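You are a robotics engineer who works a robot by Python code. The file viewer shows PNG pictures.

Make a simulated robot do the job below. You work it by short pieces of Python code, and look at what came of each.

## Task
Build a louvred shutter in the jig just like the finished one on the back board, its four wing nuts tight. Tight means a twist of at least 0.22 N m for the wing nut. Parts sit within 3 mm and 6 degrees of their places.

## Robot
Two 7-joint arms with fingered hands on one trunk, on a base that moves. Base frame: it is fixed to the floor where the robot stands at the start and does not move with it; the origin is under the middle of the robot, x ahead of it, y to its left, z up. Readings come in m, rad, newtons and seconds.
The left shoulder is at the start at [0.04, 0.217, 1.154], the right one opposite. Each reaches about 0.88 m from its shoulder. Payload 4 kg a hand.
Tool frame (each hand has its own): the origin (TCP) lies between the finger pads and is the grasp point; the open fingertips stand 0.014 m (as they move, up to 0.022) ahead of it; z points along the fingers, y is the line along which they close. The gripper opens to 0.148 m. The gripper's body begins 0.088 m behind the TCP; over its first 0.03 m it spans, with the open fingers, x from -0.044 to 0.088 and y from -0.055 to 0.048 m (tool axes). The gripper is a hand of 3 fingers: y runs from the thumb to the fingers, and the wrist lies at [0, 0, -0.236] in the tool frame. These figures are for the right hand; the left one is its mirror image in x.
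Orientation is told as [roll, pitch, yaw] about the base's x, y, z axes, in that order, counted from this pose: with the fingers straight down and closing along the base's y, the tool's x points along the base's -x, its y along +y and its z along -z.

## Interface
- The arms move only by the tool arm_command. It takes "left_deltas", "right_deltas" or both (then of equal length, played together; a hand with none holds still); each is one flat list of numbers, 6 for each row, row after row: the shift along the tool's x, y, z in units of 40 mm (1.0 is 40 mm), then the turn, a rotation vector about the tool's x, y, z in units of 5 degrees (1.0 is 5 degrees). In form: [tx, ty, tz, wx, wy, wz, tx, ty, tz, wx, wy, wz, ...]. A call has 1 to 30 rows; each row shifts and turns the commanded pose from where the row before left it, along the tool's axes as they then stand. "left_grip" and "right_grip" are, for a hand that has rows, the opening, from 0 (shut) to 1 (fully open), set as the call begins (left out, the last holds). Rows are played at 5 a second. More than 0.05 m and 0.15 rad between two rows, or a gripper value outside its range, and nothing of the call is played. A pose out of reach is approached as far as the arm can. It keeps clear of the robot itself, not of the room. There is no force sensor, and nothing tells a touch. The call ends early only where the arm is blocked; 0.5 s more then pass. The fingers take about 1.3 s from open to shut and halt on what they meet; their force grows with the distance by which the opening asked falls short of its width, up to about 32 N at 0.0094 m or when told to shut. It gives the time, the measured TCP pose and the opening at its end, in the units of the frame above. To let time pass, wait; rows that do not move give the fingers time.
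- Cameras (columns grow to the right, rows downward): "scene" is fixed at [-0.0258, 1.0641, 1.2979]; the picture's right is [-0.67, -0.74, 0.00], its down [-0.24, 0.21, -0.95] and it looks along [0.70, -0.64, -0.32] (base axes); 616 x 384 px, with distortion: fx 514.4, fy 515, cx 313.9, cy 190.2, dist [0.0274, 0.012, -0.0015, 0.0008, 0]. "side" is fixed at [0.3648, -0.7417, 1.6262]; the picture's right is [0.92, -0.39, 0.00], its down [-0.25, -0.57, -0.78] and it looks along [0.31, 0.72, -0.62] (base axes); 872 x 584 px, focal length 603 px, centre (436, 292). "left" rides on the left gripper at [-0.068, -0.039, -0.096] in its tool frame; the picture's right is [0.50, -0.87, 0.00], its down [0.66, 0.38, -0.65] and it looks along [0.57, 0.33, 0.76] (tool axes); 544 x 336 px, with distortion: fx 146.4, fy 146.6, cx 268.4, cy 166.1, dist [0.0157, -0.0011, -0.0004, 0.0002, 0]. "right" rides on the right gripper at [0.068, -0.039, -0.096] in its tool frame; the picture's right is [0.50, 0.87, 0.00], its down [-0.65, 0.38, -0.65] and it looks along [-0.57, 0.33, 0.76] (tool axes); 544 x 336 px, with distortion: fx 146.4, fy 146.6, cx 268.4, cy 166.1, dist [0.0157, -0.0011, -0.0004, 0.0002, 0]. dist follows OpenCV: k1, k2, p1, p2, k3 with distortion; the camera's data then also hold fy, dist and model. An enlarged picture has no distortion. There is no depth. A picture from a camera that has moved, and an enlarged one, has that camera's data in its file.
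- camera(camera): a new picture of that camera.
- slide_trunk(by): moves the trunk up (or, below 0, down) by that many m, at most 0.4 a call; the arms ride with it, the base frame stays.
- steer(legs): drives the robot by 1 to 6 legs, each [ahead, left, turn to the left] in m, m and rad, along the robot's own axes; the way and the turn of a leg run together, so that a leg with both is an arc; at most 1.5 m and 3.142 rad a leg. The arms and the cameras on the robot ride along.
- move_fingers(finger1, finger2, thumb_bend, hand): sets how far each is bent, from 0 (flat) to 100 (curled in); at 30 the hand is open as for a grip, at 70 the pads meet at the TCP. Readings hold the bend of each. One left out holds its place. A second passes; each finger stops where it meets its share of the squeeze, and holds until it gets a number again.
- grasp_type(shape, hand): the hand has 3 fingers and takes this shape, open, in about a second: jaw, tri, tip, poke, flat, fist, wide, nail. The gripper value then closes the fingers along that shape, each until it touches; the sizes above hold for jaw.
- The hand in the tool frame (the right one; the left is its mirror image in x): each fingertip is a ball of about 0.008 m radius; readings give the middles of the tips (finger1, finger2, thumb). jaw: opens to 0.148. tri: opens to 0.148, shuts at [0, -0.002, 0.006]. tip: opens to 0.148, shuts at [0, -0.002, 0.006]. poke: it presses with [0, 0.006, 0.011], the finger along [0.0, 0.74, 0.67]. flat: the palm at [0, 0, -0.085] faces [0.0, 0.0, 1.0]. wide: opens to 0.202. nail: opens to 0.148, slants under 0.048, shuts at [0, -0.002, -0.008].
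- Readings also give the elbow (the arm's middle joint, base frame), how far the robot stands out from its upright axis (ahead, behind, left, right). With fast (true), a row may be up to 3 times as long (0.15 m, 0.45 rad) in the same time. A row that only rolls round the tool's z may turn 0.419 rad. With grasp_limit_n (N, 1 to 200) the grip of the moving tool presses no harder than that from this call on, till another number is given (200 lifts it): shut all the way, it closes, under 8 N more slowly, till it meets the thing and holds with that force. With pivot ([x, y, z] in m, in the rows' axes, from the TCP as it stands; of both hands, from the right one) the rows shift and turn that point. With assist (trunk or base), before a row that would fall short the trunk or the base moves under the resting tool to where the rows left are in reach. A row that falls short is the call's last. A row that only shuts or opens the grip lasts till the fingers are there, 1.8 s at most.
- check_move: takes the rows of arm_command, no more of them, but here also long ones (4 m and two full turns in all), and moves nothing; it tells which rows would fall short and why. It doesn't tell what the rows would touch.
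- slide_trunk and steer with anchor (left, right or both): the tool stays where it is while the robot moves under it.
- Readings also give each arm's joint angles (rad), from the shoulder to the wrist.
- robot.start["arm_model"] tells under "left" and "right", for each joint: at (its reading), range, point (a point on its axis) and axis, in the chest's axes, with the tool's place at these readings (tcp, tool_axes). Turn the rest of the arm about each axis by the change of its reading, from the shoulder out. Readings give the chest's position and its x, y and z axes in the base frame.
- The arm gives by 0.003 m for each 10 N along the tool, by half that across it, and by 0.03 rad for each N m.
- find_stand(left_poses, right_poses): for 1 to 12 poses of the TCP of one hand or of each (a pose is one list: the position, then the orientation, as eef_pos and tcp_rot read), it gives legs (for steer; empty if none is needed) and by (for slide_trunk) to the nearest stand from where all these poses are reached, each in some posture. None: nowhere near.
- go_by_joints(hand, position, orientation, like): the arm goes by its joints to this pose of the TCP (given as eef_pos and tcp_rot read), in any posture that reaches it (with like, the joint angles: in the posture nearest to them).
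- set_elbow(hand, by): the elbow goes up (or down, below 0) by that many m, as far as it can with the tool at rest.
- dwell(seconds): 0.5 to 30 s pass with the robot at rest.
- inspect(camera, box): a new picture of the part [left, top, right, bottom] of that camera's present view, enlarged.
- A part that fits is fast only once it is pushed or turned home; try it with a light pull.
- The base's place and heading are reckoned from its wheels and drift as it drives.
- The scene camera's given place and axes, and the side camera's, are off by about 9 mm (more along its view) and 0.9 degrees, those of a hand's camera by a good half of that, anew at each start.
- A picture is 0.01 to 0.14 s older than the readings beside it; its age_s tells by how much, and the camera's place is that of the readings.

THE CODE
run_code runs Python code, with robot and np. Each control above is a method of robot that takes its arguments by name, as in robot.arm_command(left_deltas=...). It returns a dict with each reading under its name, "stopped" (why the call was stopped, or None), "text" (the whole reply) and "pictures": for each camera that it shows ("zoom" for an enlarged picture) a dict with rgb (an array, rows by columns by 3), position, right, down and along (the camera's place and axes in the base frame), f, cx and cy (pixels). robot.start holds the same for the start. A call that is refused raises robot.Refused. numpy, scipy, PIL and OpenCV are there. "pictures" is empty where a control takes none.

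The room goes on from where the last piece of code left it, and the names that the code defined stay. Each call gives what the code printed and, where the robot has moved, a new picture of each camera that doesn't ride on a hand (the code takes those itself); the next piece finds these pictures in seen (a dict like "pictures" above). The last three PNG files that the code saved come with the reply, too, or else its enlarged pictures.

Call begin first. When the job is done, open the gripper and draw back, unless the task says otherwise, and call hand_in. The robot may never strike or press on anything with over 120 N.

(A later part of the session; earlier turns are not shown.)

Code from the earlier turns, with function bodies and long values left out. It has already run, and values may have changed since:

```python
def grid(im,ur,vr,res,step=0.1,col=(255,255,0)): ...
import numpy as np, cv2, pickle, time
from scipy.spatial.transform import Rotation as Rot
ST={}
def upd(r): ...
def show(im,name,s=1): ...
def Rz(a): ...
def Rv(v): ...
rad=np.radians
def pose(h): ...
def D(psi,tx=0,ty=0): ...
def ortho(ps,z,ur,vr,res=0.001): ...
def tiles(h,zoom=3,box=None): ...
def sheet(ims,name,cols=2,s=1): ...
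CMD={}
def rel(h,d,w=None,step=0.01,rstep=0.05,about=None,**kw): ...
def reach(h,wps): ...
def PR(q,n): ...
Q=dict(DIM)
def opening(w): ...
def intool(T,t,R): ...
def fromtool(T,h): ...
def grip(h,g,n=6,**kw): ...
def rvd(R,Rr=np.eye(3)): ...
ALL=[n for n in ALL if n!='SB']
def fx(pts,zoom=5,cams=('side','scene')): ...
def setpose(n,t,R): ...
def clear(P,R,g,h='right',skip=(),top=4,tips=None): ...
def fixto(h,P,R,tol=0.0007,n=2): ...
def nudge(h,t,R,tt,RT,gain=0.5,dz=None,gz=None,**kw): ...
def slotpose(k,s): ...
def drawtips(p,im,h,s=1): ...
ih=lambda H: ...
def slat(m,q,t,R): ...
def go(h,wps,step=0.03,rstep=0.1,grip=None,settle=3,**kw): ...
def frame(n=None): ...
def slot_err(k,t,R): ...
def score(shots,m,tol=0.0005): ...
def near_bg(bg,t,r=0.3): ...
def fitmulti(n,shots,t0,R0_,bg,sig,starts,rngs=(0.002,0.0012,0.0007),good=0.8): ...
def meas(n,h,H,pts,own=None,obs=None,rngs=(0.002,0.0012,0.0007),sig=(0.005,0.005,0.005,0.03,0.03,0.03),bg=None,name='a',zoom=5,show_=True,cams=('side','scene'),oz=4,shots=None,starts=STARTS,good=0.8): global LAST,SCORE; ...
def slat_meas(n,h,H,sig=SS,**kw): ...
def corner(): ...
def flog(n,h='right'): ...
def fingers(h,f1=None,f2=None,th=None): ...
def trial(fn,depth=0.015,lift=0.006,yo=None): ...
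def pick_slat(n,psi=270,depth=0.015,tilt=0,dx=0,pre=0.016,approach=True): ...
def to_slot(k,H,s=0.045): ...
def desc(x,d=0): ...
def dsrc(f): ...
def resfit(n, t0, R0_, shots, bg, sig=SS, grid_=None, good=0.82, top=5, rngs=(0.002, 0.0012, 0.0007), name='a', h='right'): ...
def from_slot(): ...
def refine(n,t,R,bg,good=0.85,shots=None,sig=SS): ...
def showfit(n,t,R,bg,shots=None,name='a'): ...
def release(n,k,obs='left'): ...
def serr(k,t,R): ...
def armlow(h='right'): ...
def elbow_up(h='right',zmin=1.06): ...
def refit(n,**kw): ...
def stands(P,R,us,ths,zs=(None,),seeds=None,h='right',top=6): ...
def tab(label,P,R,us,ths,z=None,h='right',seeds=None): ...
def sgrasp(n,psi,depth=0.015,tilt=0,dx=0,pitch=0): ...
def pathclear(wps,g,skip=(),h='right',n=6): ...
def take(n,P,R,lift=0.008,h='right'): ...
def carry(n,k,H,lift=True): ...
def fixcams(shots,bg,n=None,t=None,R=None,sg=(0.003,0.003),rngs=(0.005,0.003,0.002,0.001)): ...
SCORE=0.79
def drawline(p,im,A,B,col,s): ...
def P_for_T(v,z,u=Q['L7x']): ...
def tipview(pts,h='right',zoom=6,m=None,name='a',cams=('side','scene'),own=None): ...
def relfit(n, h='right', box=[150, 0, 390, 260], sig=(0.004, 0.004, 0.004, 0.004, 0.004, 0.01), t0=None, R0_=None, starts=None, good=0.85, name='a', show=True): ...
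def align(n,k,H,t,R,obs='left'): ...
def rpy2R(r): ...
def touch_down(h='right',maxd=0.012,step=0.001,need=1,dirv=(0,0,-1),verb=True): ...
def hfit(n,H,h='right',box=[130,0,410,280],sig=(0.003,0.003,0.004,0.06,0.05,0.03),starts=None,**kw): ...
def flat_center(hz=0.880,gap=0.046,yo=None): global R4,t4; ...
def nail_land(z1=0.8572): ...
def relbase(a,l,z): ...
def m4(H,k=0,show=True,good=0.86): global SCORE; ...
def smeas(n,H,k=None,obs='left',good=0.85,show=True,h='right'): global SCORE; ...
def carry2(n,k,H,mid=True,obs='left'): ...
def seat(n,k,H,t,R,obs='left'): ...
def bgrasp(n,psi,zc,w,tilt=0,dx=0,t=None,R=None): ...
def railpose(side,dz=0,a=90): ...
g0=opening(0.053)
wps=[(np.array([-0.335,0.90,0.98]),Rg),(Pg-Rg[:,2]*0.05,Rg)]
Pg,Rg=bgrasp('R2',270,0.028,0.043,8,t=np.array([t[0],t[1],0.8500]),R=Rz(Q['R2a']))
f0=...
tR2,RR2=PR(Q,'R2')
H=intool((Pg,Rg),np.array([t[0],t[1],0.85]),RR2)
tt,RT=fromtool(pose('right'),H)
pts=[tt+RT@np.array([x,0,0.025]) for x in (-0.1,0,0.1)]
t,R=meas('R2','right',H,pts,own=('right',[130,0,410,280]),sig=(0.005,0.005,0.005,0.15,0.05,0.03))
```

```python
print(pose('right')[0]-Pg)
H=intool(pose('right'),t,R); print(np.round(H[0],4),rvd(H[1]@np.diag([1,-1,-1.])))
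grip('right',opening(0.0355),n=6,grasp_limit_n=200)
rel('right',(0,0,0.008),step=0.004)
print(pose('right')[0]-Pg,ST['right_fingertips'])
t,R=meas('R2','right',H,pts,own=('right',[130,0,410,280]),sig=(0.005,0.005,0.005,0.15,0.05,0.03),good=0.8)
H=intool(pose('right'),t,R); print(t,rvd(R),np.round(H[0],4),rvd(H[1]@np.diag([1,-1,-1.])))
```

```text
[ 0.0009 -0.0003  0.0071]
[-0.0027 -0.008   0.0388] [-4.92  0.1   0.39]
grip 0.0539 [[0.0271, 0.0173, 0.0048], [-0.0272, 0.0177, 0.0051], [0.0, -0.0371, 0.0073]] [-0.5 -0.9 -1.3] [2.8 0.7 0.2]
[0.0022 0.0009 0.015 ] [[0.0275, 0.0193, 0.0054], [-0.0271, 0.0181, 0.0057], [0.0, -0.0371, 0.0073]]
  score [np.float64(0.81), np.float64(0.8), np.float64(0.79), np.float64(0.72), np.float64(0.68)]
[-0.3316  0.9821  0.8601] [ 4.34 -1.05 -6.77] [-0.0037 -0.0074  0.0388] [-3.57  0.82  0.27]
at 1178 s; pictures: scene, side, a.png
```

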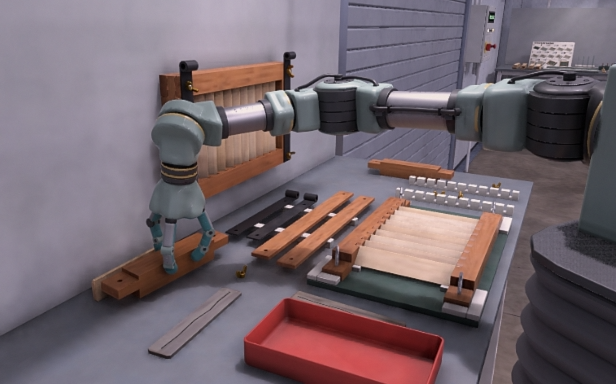

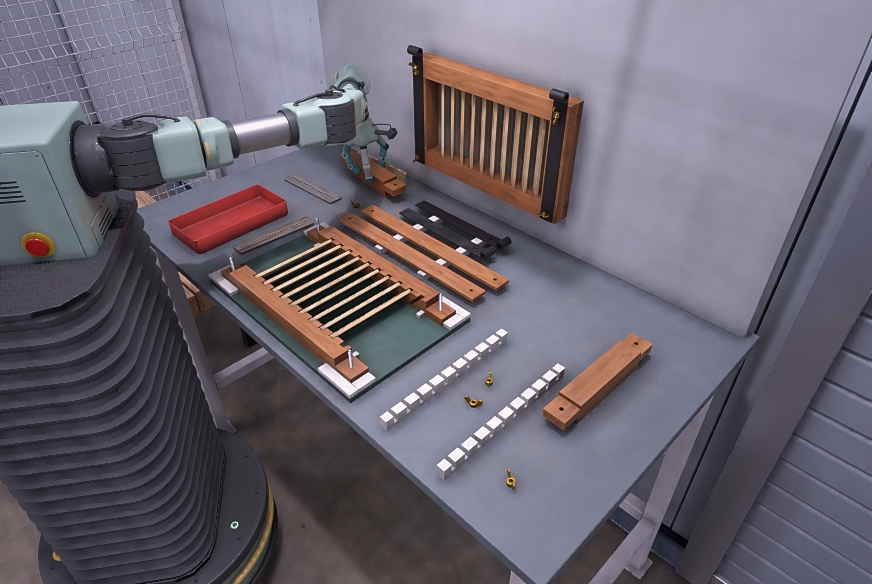

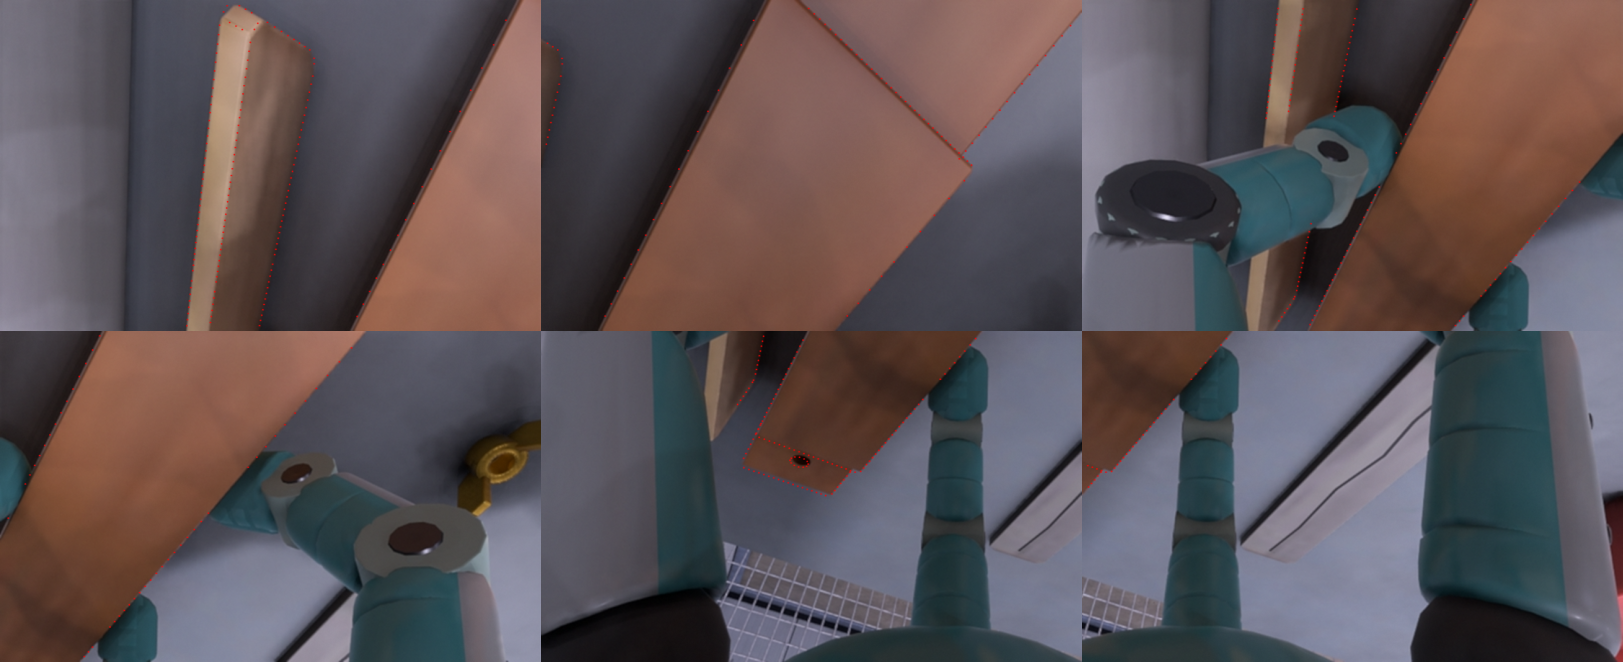

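```python
rel('right',(0,-0.022,0.004),step=0.006)
upd(robot.dwell(seconds=3))
print(ST['right_fingertips'])
tt,RT=fromtool(pose('right'),H)
pts=[tt+RT@np.array([x,0,0.025]) for x in (-0.1,0,0.1)]
t,R=meas('R2','right',H,pts,own=('right',[130,0,410,280]),sig=(0.005,0.005,0.005,0.15,0.05,0.03),good=0.78)
H=intool(pose('right'),t,R); print(t,rvd(R),np.round(H[0],4),rvd(H[1]@np.diag([1,-1,-1.])))
```

```text
[[0.0281, 0.0187, 0.0049], [-0.0263, 0.0191, 0.0052], [0.0, -0.0365, 0.0057]]
  score [np.float64(0.65), np.float64(0.64), np.float64(0.56), np.float64(0.55), np.float64(0.53)]
[-0.3369  0.9622  0.8596] [ 6.   -2.48 -7.08] [-0.0084 -0.0082  0.0432] [-1.84  2.18  0.49]
at 1183 s; pictures: scene, side, a.png
```

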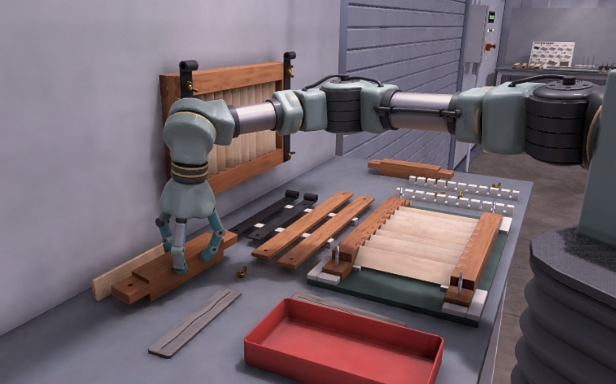

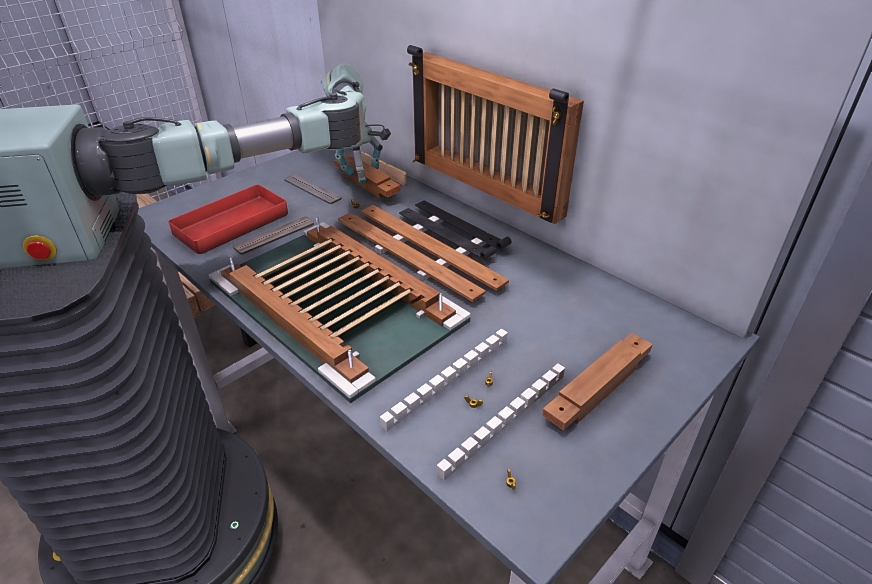

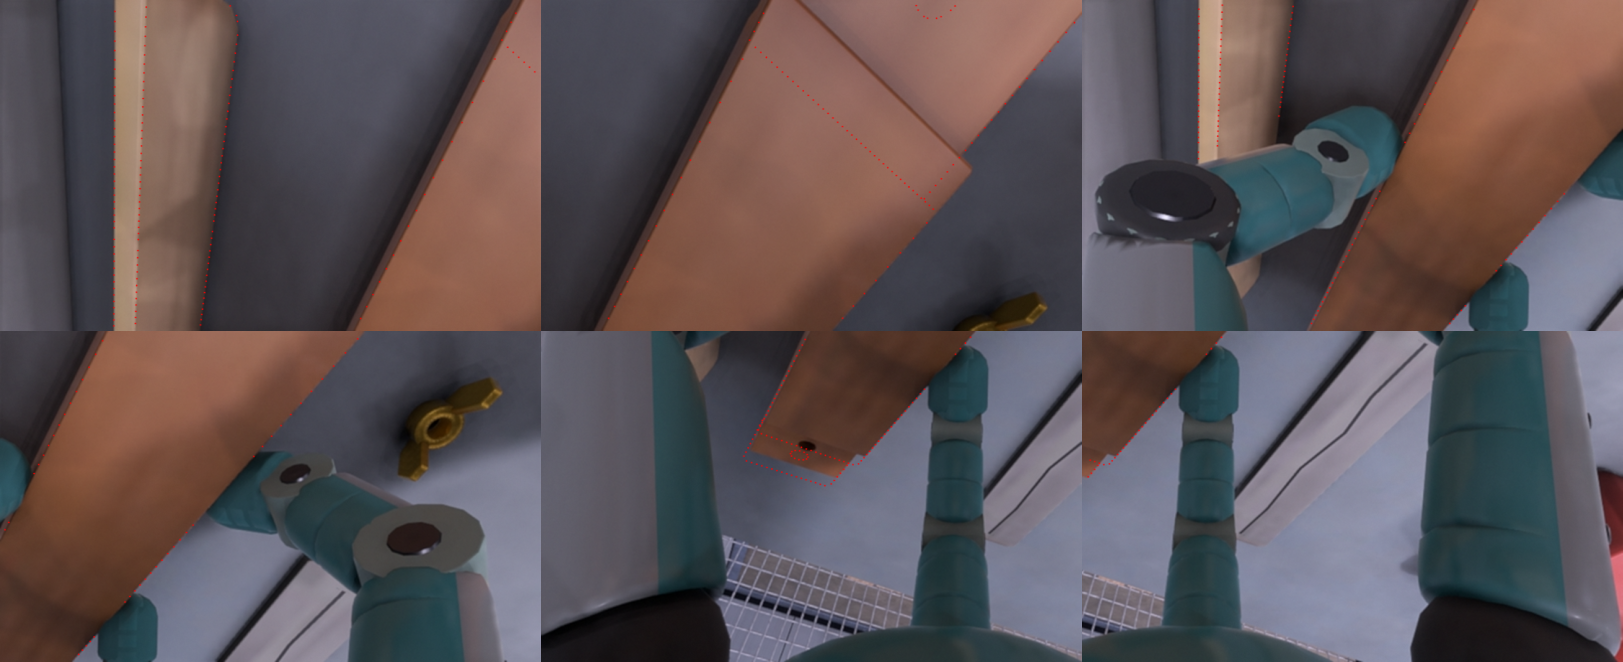

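```python
st=[(0,0,dz,0,py,0) for dz in (0,-0.003) for py in (-0.03,-0.06,-0.09)]+[(0.005,0,0,0,-0.05,0),(0.005,0,-0.003,0.03,-0.08,0)]
H0=(np.array([-0.003,-0.0075,0.040]),H[1])
t,R=meas('R2','right',H0,pts,own=('right',[130,0,410,280]),sig=(0.005,0.005,0.005,0.15,0.1,0.03),good=0.85,starts=st,rngs=(0.003,0.002,0.0012,0.0007))
H=intool(pose('right'),t,R); print(t,rvd(R),np.round(H[0],4),rvd(H[1]@np.diag([1,-1,-1.])))
print([np.round((t+R@np.array([x,y,0]))[2],4) for x in (-0.089,0.089) for y in (-0.021,0.021)])
ps=fx([t+R@np.array([x,0,0.02]) for x in (-0.13,0,0.13)],zoom=4)
sheet([p['rgb'] for p in ps],'b',cols=2)
```

```text
score [np.float64(0.93), np.float64(0.5), np.float64(0.46)]
[-0.3297  0.961   0.8593] [ 5.72 -3.07 -6.86] [-0.0011 -0.0078  0.0434] [-2.09  2.76  0.22]
[np.float64(0.8529), np.float64(0.8572), np.float64(0.8614), np.float64(0.8657)]
Traceback (most recent call last):
  File "code194", line 7, in <module>
    sheet([p['rgb'] for p in ps],'b',cols=2)
           ~^^^^^^^
TypeError: list indices must be integers or slices, not str
at 1183 s; pictures: a.png
```

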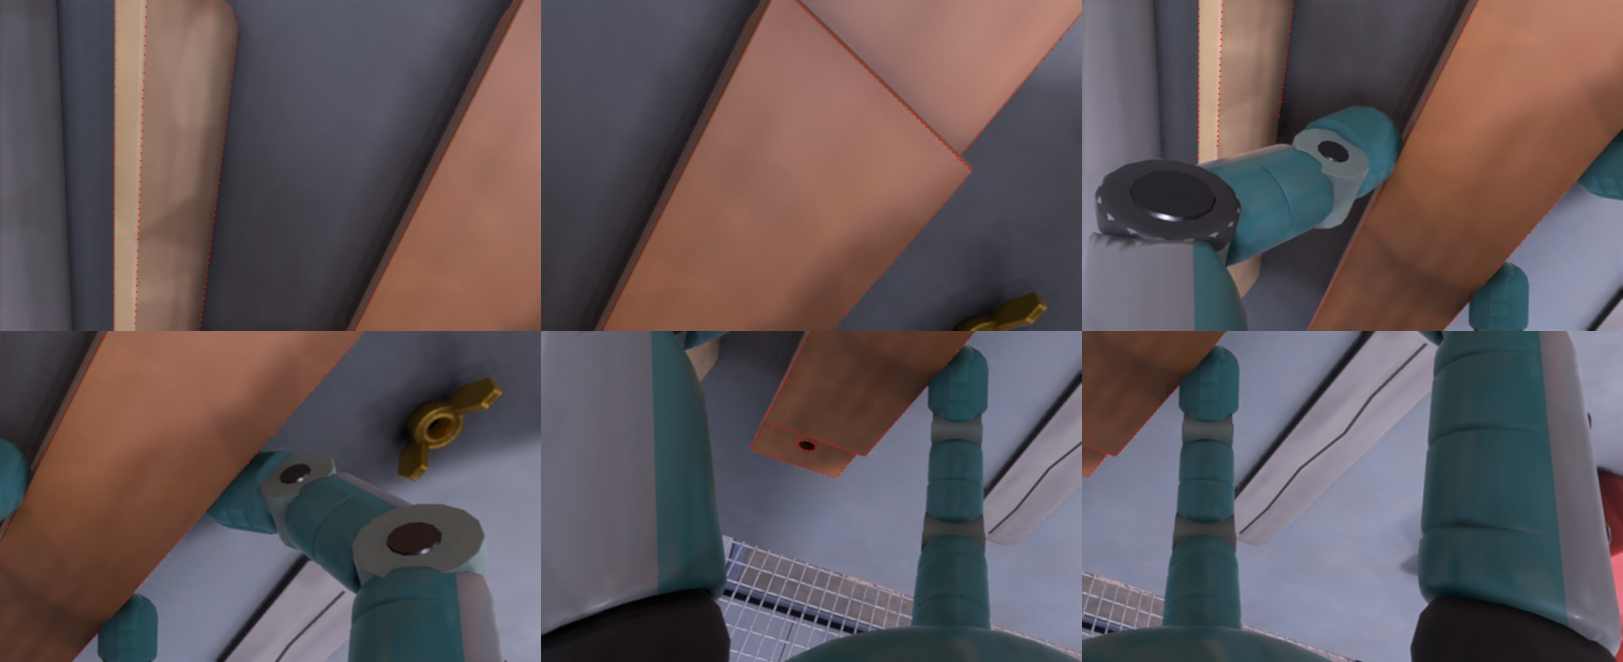

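```python
a=np.arctan2(R[1,0],R[0,0])
w=Rot.from_matrix(Rz(a)@R.T).as_rotvec()
rel('right',(0,0,-0.0085),w=w,about=t+R@np.array([0,0,0.02]),step=0.004,rstep=0.04)
print(pose('right'),ST['right_fingertips'])
grip('right',opening(0.055),n=6)
t,R,T=relfit('R2',box=[130,0,410,280],t0=np.array([t[0],t[1]-0.002,0.85]),R0_=Rz(a))
print(t,rvd(R))
```

```text
(array([-0.3285,  0.9485,  0.8948]), array([[ 0.9924, -0.116 , -0.0402],
       [-0.1143, -0.9925,  0.0439],
       [-0.045 , -0.039 , -0.9982]])) [[0.0286, 0.0186, 0.0062], [-0.0272, 0.0186, 0.0052], [0.0002, -0.0366, 0.0069]]
grip 0.0782 [[0.0412, 0.0229, 0.0064], [-0.0404, 0.0238, 0.0059], [0.0005, -0.0464, 0.006]] [ 0.3 -0.3 -0. ] [ 4.9 -2.7  2.7]
  relfit [0.92] [ 0.4 -0.1 -1.3] [ 0.11  0.16 -0.05]
[-0.3293  0.9589  0.8487] [ 0.1   0.17 -7.05]
at 1187 s; pictures: scene, side, a.png
```

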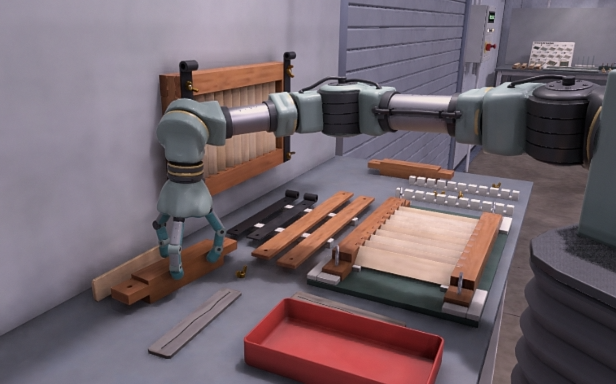

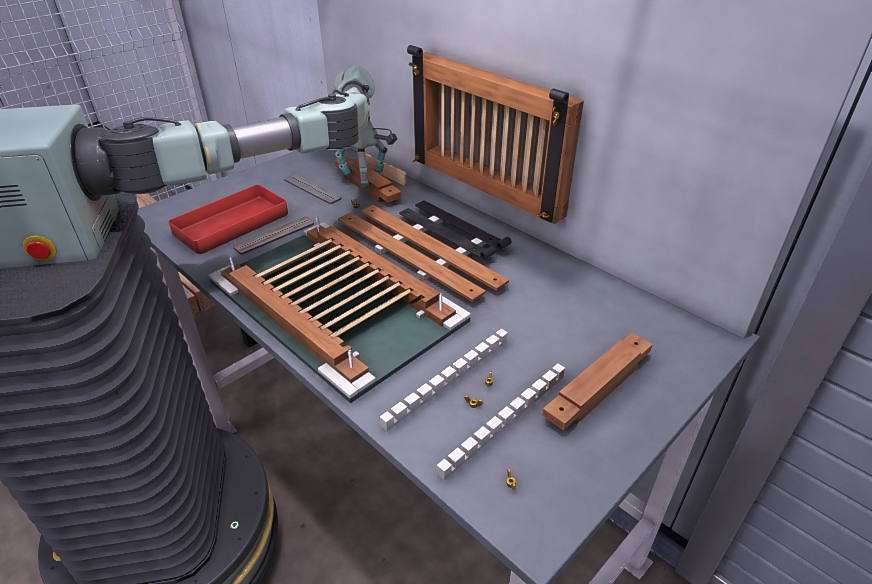

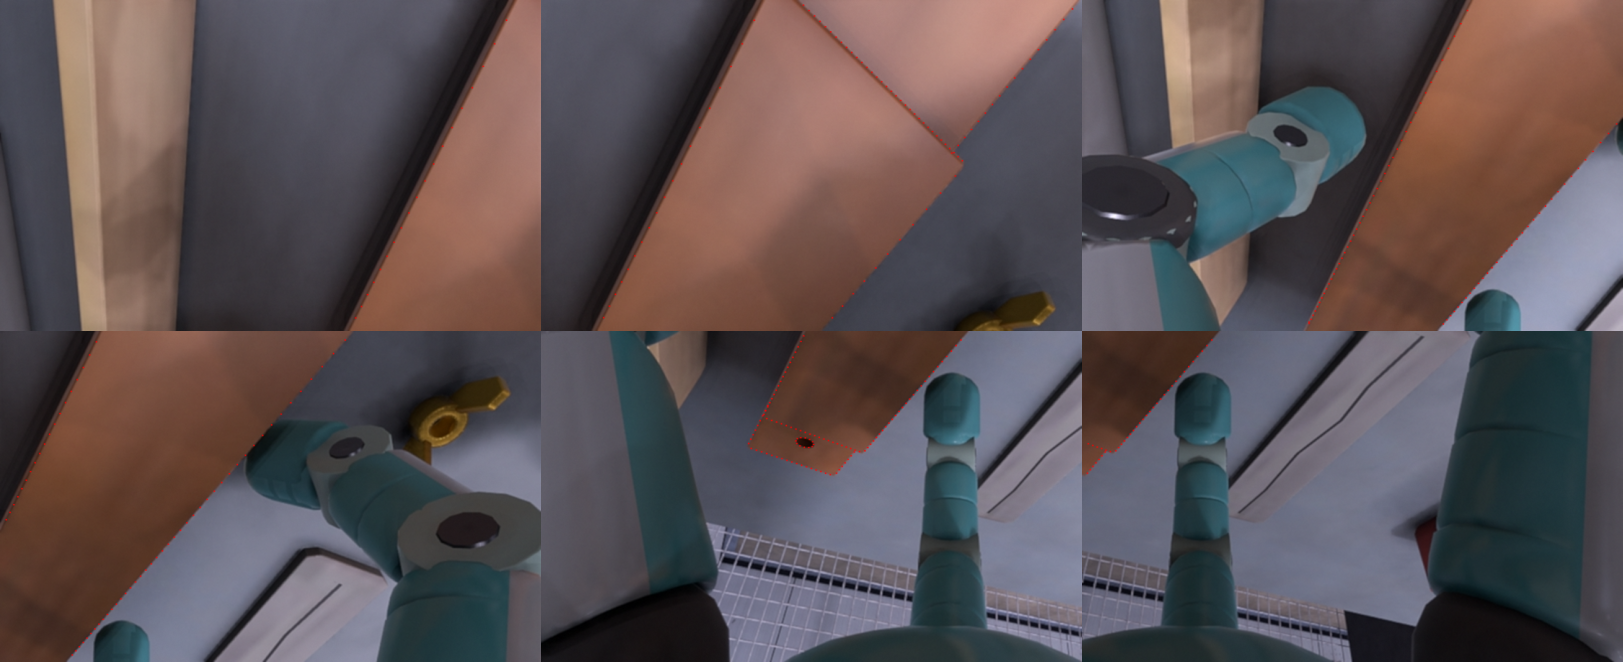

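```python
setpose('R2',np.array([t[0],t[1],0.8495]),Rz(np.arctan2(R[1,0],R[0,0])))
for zc in (0.012,0.015,0.02):
    P_,R_=bgrasp('R2',270,zc,0.043,0); print(zc,clear(P_,R_,opening(0.055)),clear(P_,R_,opening(0.043))[:1])
Pg,Rg=bgrasp('R2',270,0.014,0.043,0)
go('right',[(Pg+np.array([0,0,0.02]),Rg)],step=0.008,rstep=0.04)
go('right',[(Pg,Rg)],step=0.006)
fixto('right',Pg,Rg,n=1)
print(ST['right_fingertips'])
def ipose(n,H,show=False,box=[150,0,390,260],starts=None,sig=(0.003,0.003,0.004,0.08,0.05,0.03)):
    T=pose('right'); t0,Ra=fromtool(T,H)
    t,R,T=relfit(n,box=box,t0=t0,R0_=Ra,sig=sig,show=show,starts=starts or [(0,0,0,0,0,0),(0,0,-0.003,0,0,0),(0,0,-0.002,0,0.03,0),(0,0,-0.002,0,-0.03,0),(0.002,0,-0.005,0,0,0)])
    H=intool(T,t,R); print('   H',np.round(H[0]*1000,1),rvd(H[1]@np.diag([1,-1,-1.])),'t',ST.get('time'),ST['right_fingertips'])
    return H
H=intool((Pg,Rg),*PR(Q,'R2'))
H=ipose('R2',H)
ALL.remove('R2')
grip('right',opening(0.036),n=10,grasp_limit_n=200)
H=ipose('R2',H)
rel('right',(0,0,0.010),step=0.004)
H=ipose('R2',H)
for i in range(2):
    upd(robot.dwell(seconds=3)); H=ipose('R2',H,show=(i==1))
```

```text
0.012 [('bench', 3.7), ('R2', 4.3), ('modelnuts', 14.4), ('L10', 17.2)] [('R2', 0.3)]
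0.015 [('R2', 4.3), ('bench', 6.7), ('modelnuts', 14.4), ('L10', 17.6)] [('R2', 0.3)]
0.02 [('R2', 4.3), ('bench', 11.7), ('modelnuts', 14.4), ('L10', 18.2)] [('R2', 0.3)]
fixto [-0.5  0.2 -0.4] [ 5.8 -1.7  0.5]
[[0.0412, 0.0229, 0.0064], [-0.0404, 0.0238, 0.0059], [0.0005, -0.0464, 0.006]]
  relfit [0.89] [-0.2  1.6  0. ] [ 0.98 -0.06  0.18]
   H [ -1.1 -10.9  21.1] [ 1.02 -0.05 -0.18] t None [[0.0412, 0.0229, 0.0064], [-0.0404, 0.0238, 0.0059], [0.0005, -0.0464, 0.006]]
grip 0.0553 [[0.0271, 0.0164, 0.0042], [-0.0272, 0.0165, 0.005], [-0.0001, -0.0375, 0.0061]] [-0.3 -0.1 -0.4] [ 0.6 -3.1 -1. ]
  relfit [0.89] [ 0.4  1.5 -0.3] [-0.62  0.26 -0.18]
   H [ -1.  -11.1  21.4] [ 0.43 -0.15  0.02] t None [[0.0271, 0.0164, 0.0042], [-0.0272, 0.0165, 0.005], [-0.0001, -0.0375, 0.0061]]
  relfit [0.92] [-0.6  0.1 -0.7] [ 0.52 -0.32 -0.16]
   H [ -1.2 -11.1  22.4] [1.02 0.25 0.07] t None [[0.0276, 0.0171, 0.0063], [-0.0283, 0.0171, 0.0058], [-0.0001, -0.0375, 0.0061]]
  relfit [0.92] [-0.4 -0.1  0.2] [-0.9   0.88 -0.18]
   H [ -1.2 -10.8  22.5] [ 0.05 -0.37  0.14] t None [[0.0276, 0.0171, 0.0063], [-0.0269, 0.017, 0.0053], [-0.0001, -0.0375, 0.0061]]
  relfit [0.92] [-0.3 -0.1  0.2] [-0.37 -0.16 -0.06]
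   H [ -1.1 -10.6  22.7] [-0.27 -0.02  0.09] t None [[0.0283, 0.0169, 0.0048], [-0.0272, 0.0165, 0.005], [-0.0001, -0.0375, 0.0061]]
at 1201 s; pictures: scene, side, a.png
```

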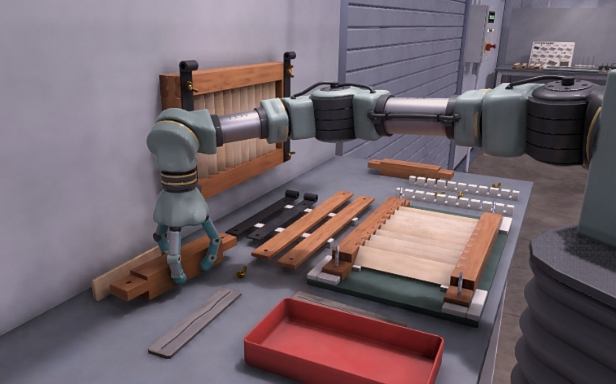

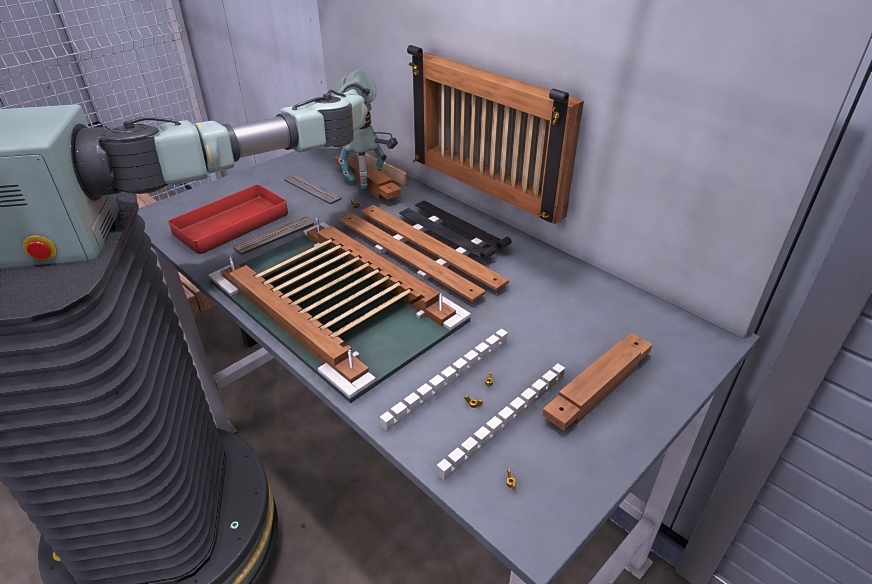

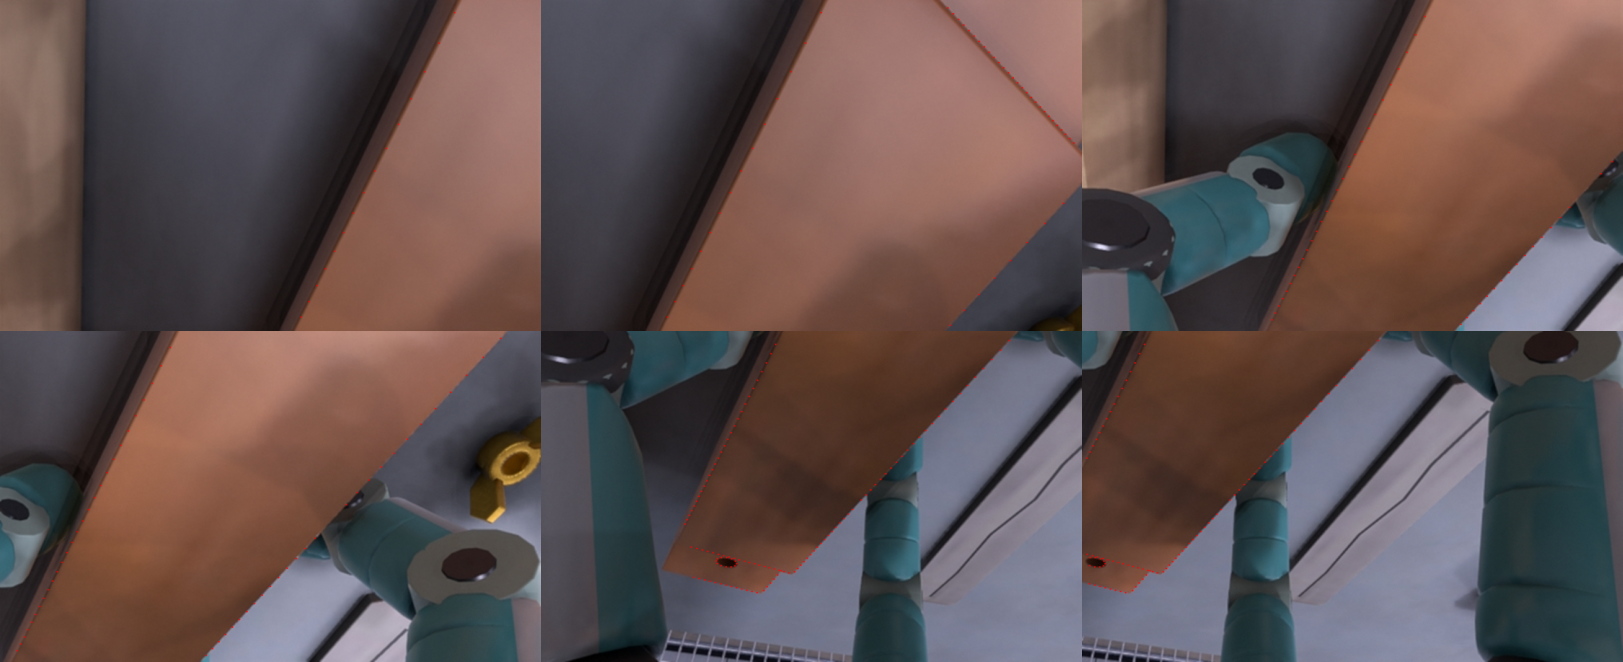

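```python
P,R_=CMD['right']
wps=[(P+np.array([-0.005,-0.02,0.05]),R_),(np.array([-0.36,0.86,0.975]),R_)]
print(reach('right',wps))
go('right',wps[:1],step=0.008,settle=0)
go('right',wps[1:],step=0.012)
H=ipose('R2',H)
import dis
def consts(f):
    print(f.__name__,[ (i.argrepr) for i in dis.get_instructions(f) if i.opname.startswith(('LOAD_GLOBAL','LOAD_FAST','LOAD_CONST','STORE_FAST','LOAD_ATTR','LOAD_DEREF','LOAD_SMALL')) ])
def dd(f): print(f.__name__,' '.join((i.argrepr.replace(' + NULL','').replace(' + NULL|self','') if not i.opname.startswith('STORE') else '=>'+i.argrepr+';') if not i.opname.startswith('CALL') else '()' for i in dis.get_instructions(f) if i.opname.startswith(('LOAD_','STORE_','CALL','BINARY_OP','COMPARE')) ))
for f in (smeas,slat_meas,fixcams,refine,meas,nudge,fx): dd(f)
```

```text
(True, 'every row is in reach')
  relfit [0.9, 0.73, 0.73, 0.63] [ 1.4  0.9 -0.7] [ 2.05 -2.63  0.17]
   H [ -0.4 -11.2  24.1] [ 2.08  2.37 -0.09] t None [[0.0286, 0.0178, 0.0059], [-0.0284, 0.0175, 0.006], [-0.0001, -0.0379, 0.0069]]
smeas frame n () =>bg; slat_meas n, h H, obs bg False (0.003, 0.0015, 0.0007) good (0, 0, 0, 0, 0, 0) ('obs', 'bg', 'show_', 'rngs', 'good', 'starts') () =>t, R; =>H1; fixcams LAST bg, n t, R () LAST s =>s, s; 0 'cam' h bool(==) s =>s; 0 0 =>own; fromtool toolW own () SCORE 0.75 bool(>) H1 H () =>t0, Ra; refine n, t0 Ra, bg good () =>a; a 0 good bool(<) refine n, t R, bg good () =>b; b 0 a 0 bool(>) b =>a; a =>SCORE; =>t, R; intool toolW own () t, R () =>H1; print '  in hand' np round|self H1 0 1000 * 1 () rvd H1 1 np diag|self (1.0, -1, -1) () () () k slot_err k, t R () show showfit n, t R, bg () t, R H1 =>s;
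slat_meas meas n, h H LP 'right' (150, 0, 390, 260) sig 6 ('own', 'sig', 'zoom') kw () =>t, R; LAST s =>s, s; 0 'cam' 'right' bool(==) s =>s; 0 =>own; intool toolW own 0 () t, R () =>Hn; print '  in hand' np round|self Hn 0 1000 * 1 () rvd Hn 1 np diag|self (1.0, -1, -1) () () ST 'right_fingertips' () t, R Hn =>s;
fixcams M () =>m; list bg E () m =>E; list bg B () m =>B; n M () =>mp; partm mp, n t, R () m B list mp B () += =>B; shots =>sh; sh 0 'cam' ('left', 'right') score sh m () =>s0, sh; 0 'dp' copy|self () =>d0; fit sh m <code object <lambda> at 0x7f3030ba0d30, file "code132", line 8> rngs, sg False 8 2 ('rngs', 'shotsig', 'verb', 'sp', 'inner') () score sh m () =>s1; s1, s0 bool(<) sh =>p, d0; copy|self () p 'dp' =>; print '   ' sh 0 'cam' 'bg score %.2f -> %.2f' s0, s1 % np round|self sh 0 'dp' 1000 * 1 () ()
refine shots LAST =>shots; ((0, 0, 0, 0, 0, 0), (0, 0.0015, 0, 0.04, 0, 0), (0, -0.0015, 0, -0.04, 0, 0), (0, 0.002, -0.001, 0.06, 0, 0), (0, 0, -0.002, 0, 0, 0), (0, 0, 0.002, 0, 0, 0), (0.003, 0, 0, 0, 0, 0), (-0.003, 0, 0, 0, 0, 0), (0, 0.001, 0, 0, 0, 0), (0, -0.001, 0, 0, 0, 0), (0, 0, 0, 0, 0.02, 0), (0, 0, 0, 0, -0.02, 0), (0, 0, 0, 0, 0, 0.015), (0, 0, 0, 0, 0, -0.015)) =>offs; None =>best; range 2 () =>rnd; best t, R best 1 best 2 =>tb, Rb; best None best 0 =>b0; offs =>g; fitmulti n, shots tb, Rb np array|self g None 3 () @ + Rb Rv np array|self g 3 None float () () @ bg, sig (0, 0, 0, 0, 0, 0) (0.0015, 0.001, 0.0007) 0.99 () 0 =>r; best r 0 best 0 bool(>) r =>best; best 0 good bool(>=) best 0 good bool(>=) b0 best 0 b0 0.01 + bool(<) print '  refined' round best 0 3 () () best
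meas h fromtool pose h () H () H =>t0; =>R0_; np array|self pts () R0_ T @ t0 + =>P; shots fx P zoom, cams () s =>s; s s =>shots; =>s; own shots append|self tiles own 0 3 own 1 () () isinstance obs str () obs obs =>o; shots append|self look o P oz () () shots s =>s; s s =>shots; =>s; bg others n () bg =>bg; shots s =>s; s 0 'cam' ('left', 'right') s =>hs; =>s; hs M () =>mb; bg E mb =>E; list bg B () partm M () n t0 R0_ () B c R hh =>c; =>R; =>hh; c R hh 0.004 + =>hh; =>R; =>c; + mb =>B; fit hs mb <code object <lambda> at 0x7f30306bb910, file "<string>", line 34> (0.002, 0.001) (0.0008, 0.001) False 8 2 ('rngs', 'shotsig', 'verb', 'sp', 'inner') () hs s =>s; s 0 'cam' h bool(==) s =>own_; =>s; own_ fromtool toolW own_ 0 0 () H () =>t0; =>R0_; fitmulti n, shots t0 R0_ bg, sig starts, rngs good () =>res; fitpart n, shots res 0 1 res 0 2 sig (0.0007,) bg (0.0008, 0.001) False 2 ('sig', 'rngs', 'bg', 'shotsig', 'verb', 'inner') () =>t; =>R; shots =>LAST; res 0 0 =>SCORE; print '  score' res None 5 r =>r; round r 0 2 () =>r; () show_ M () =>m; list bg B () m =>B; list bg E () m =>E; partm m n t R () partm near_bg bg t () n t R () =>mp; shots s p =>s; s =>p; p =>ps; =>s; =>p; ps p =>p; <code object <lambda> at 0x7f303052c6c0, file "<string>", line 43> samples p mp () () =>cnt; =>p; sorted np argsort|self cnt () None None -1 None 6 () =>idx; sheet idx i =>i; cv2 resize|self overlay ps i m 872 ps i 'rgb' shape 1 / () None 0.62 0.62 cv2 INTER_AREA ('fx', 'fy', 'interpolation') () =>i; name 3 () t R =>s; =>s; =>s; =>hh; =>R; =>c; =>s; =>r; =>p; =>s; =>p; =>i;
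nudge Rot from_matrix|self RT, R T @ () as_rotvec|self () gain * =>w; np array|self tt () t - gain * =>d; dz dz, d 2 =>; intool CMD h t, R () =>Hc; rel h, d w, t 4 ('w', 'about', 'settle') kw () fromtool CMD h Hc ()
fx cams c =>c; look c, pts zoom BASEP c () =>c; =>c;
at 1206 s; pictures: scene, side, 3016_zoom.png, 3017_zoom.png, 3018_zoom.png
```

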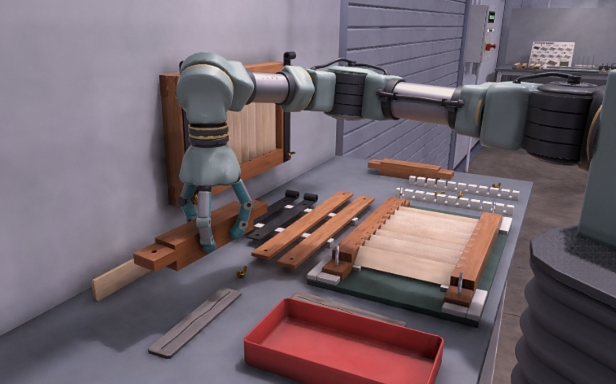

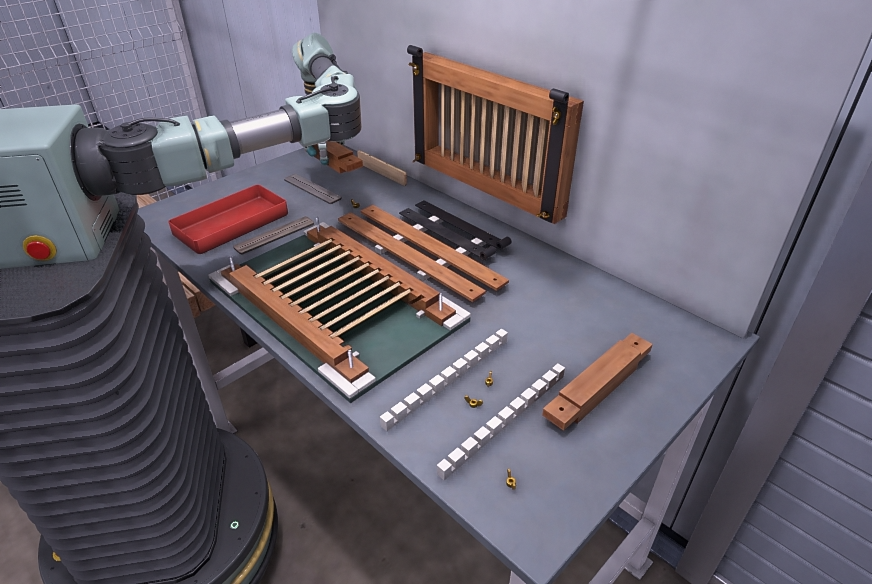

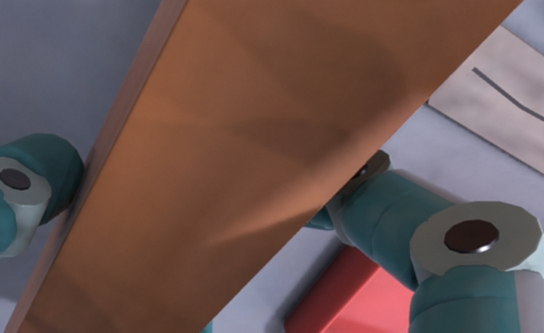

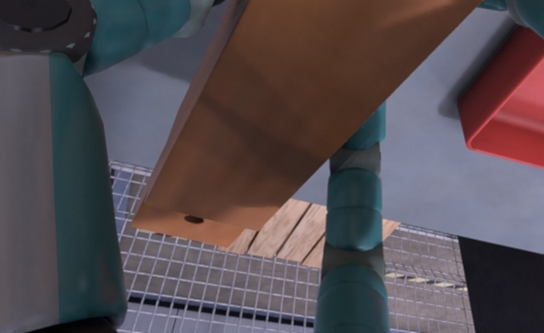

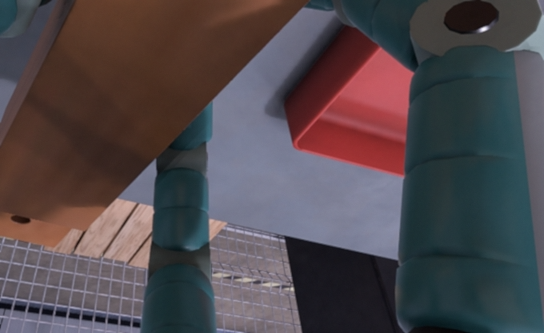

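```python
wps=[(np.array([-0.40,0.76,0.98]),D(300)),(np.array([-0.45,0.66,0.98]),D(345)),(relbase(0.43,-0.24,0.98),D(15))]
print(wps[-1][0],reach('right',wps))
go('right',wps,step=0.015,rstep=0.07)
print(ST['right_elbow'],ST['right_joint angles'])
H=ipose('R2',H,show=True)
```

```text
[-0.5089  0.6171  0.98  ] (True, 'every row is in reach')
[0.5781, 0.5183, 1.2054] [1.691, 0.881, -1.595, 2.046, -2.108, 1.948, -0.34]
  relfit [0.47, 0.44, 0.44, 0.32, 0.32] [ 3.   1.4 -4.7] [ 4.86 -4.55 -0.72]
   H [ 0.2 -8.6 29.8] [-3.67  5.69  0.4 ] t None [[0.0276, 0.0177, 0.0046], [-0.027, 0.016, 0.0047], [0.0001, -0.0384, 0.0052]]
at 1214 s; pictures: scene, side, a.png
```

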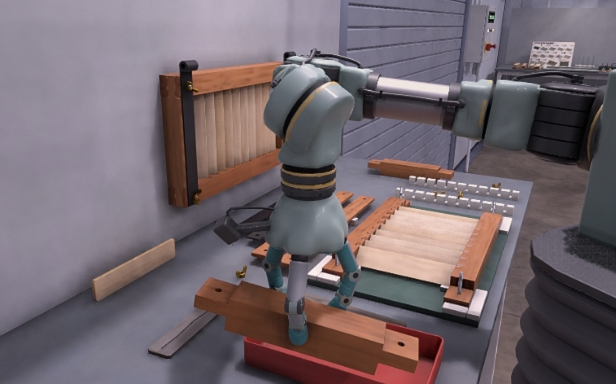

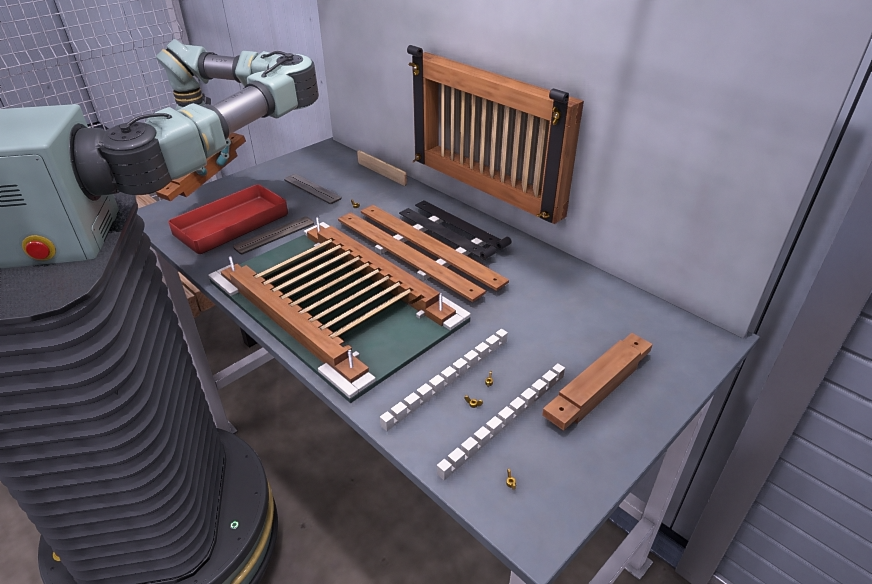

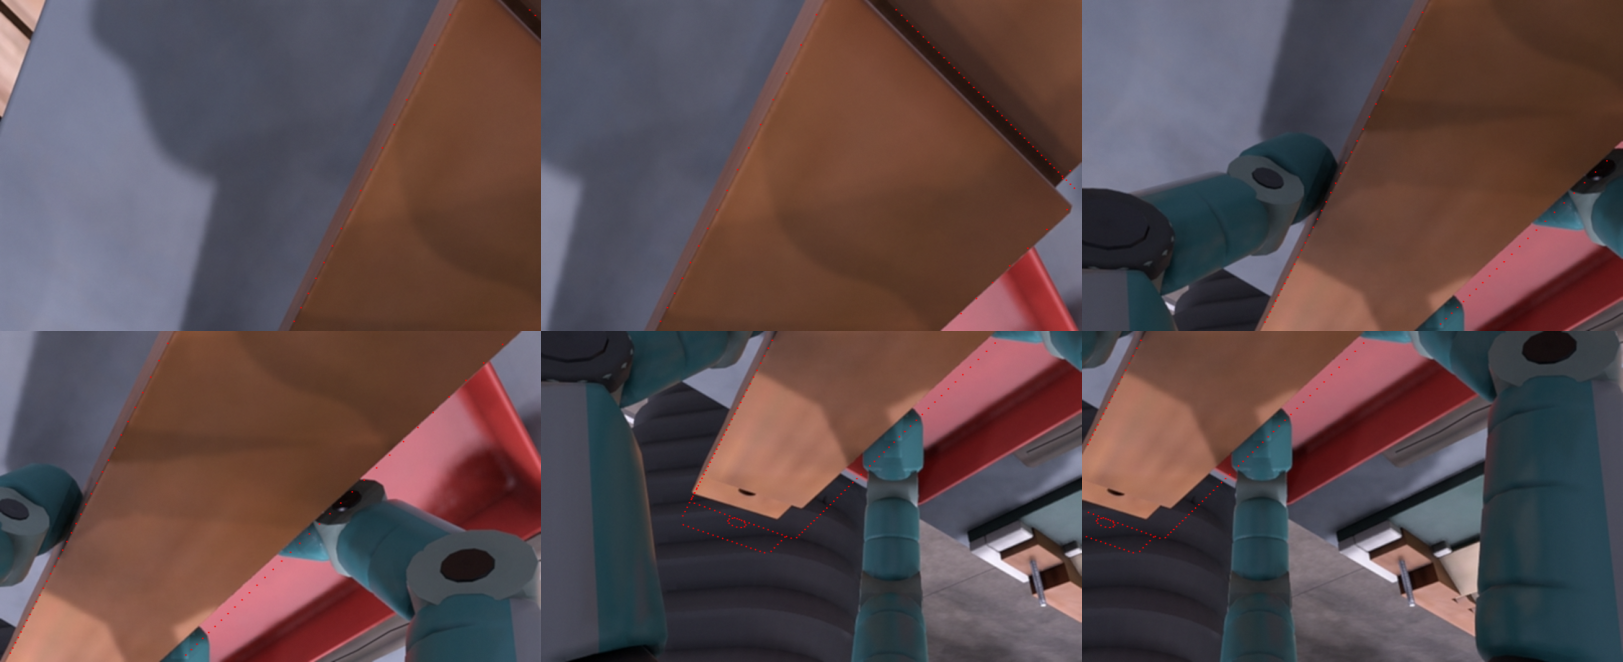

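```python
H=(np.array([0.0,-0.011,0.028]),Rv(np.array([0,rad(9),0]))@np.diag([1,-1,-1.]))
H=ipose('R2',H,show=True,starts=[(0,0,0,0,0,0),(0,0,0,0,0.03,0),(0,0,0,0,-0.03,0),(0,0,-0.003,0,-0.05,0),(0.003,0,0,0,-0.05,0),(0.003,0,0,0,0.05,0)],sig=(0.004,0.004,0.005,0.1,0.1,0.03))
ps=tiles('side',zoom=3,box=[150,110,440,300])
ur=(-0.72,-0.12);vr=(0.42,1.08)
im=ortho(ps,0.853,ur,vr,0.0008)
show(grid(im,ur,vr,0.0008,step=0.05),'b')
```

```text
relfit [0.75, 0.69, 0.57, 0.57, 0.53, 0.47] [-0.1  0.7 -6.1] [1.97 1.23 0.18]
   H [  0.6 -11.6  35.1] [ 0.6  11.01 -0.21] t None [[0.0276, 0.0177, 0.0046], [-0.027, 0.016, 0.0047], [0.0001, -0.0384, 0.0052]]
at 1214 s; pictures: a.png, b.png
```

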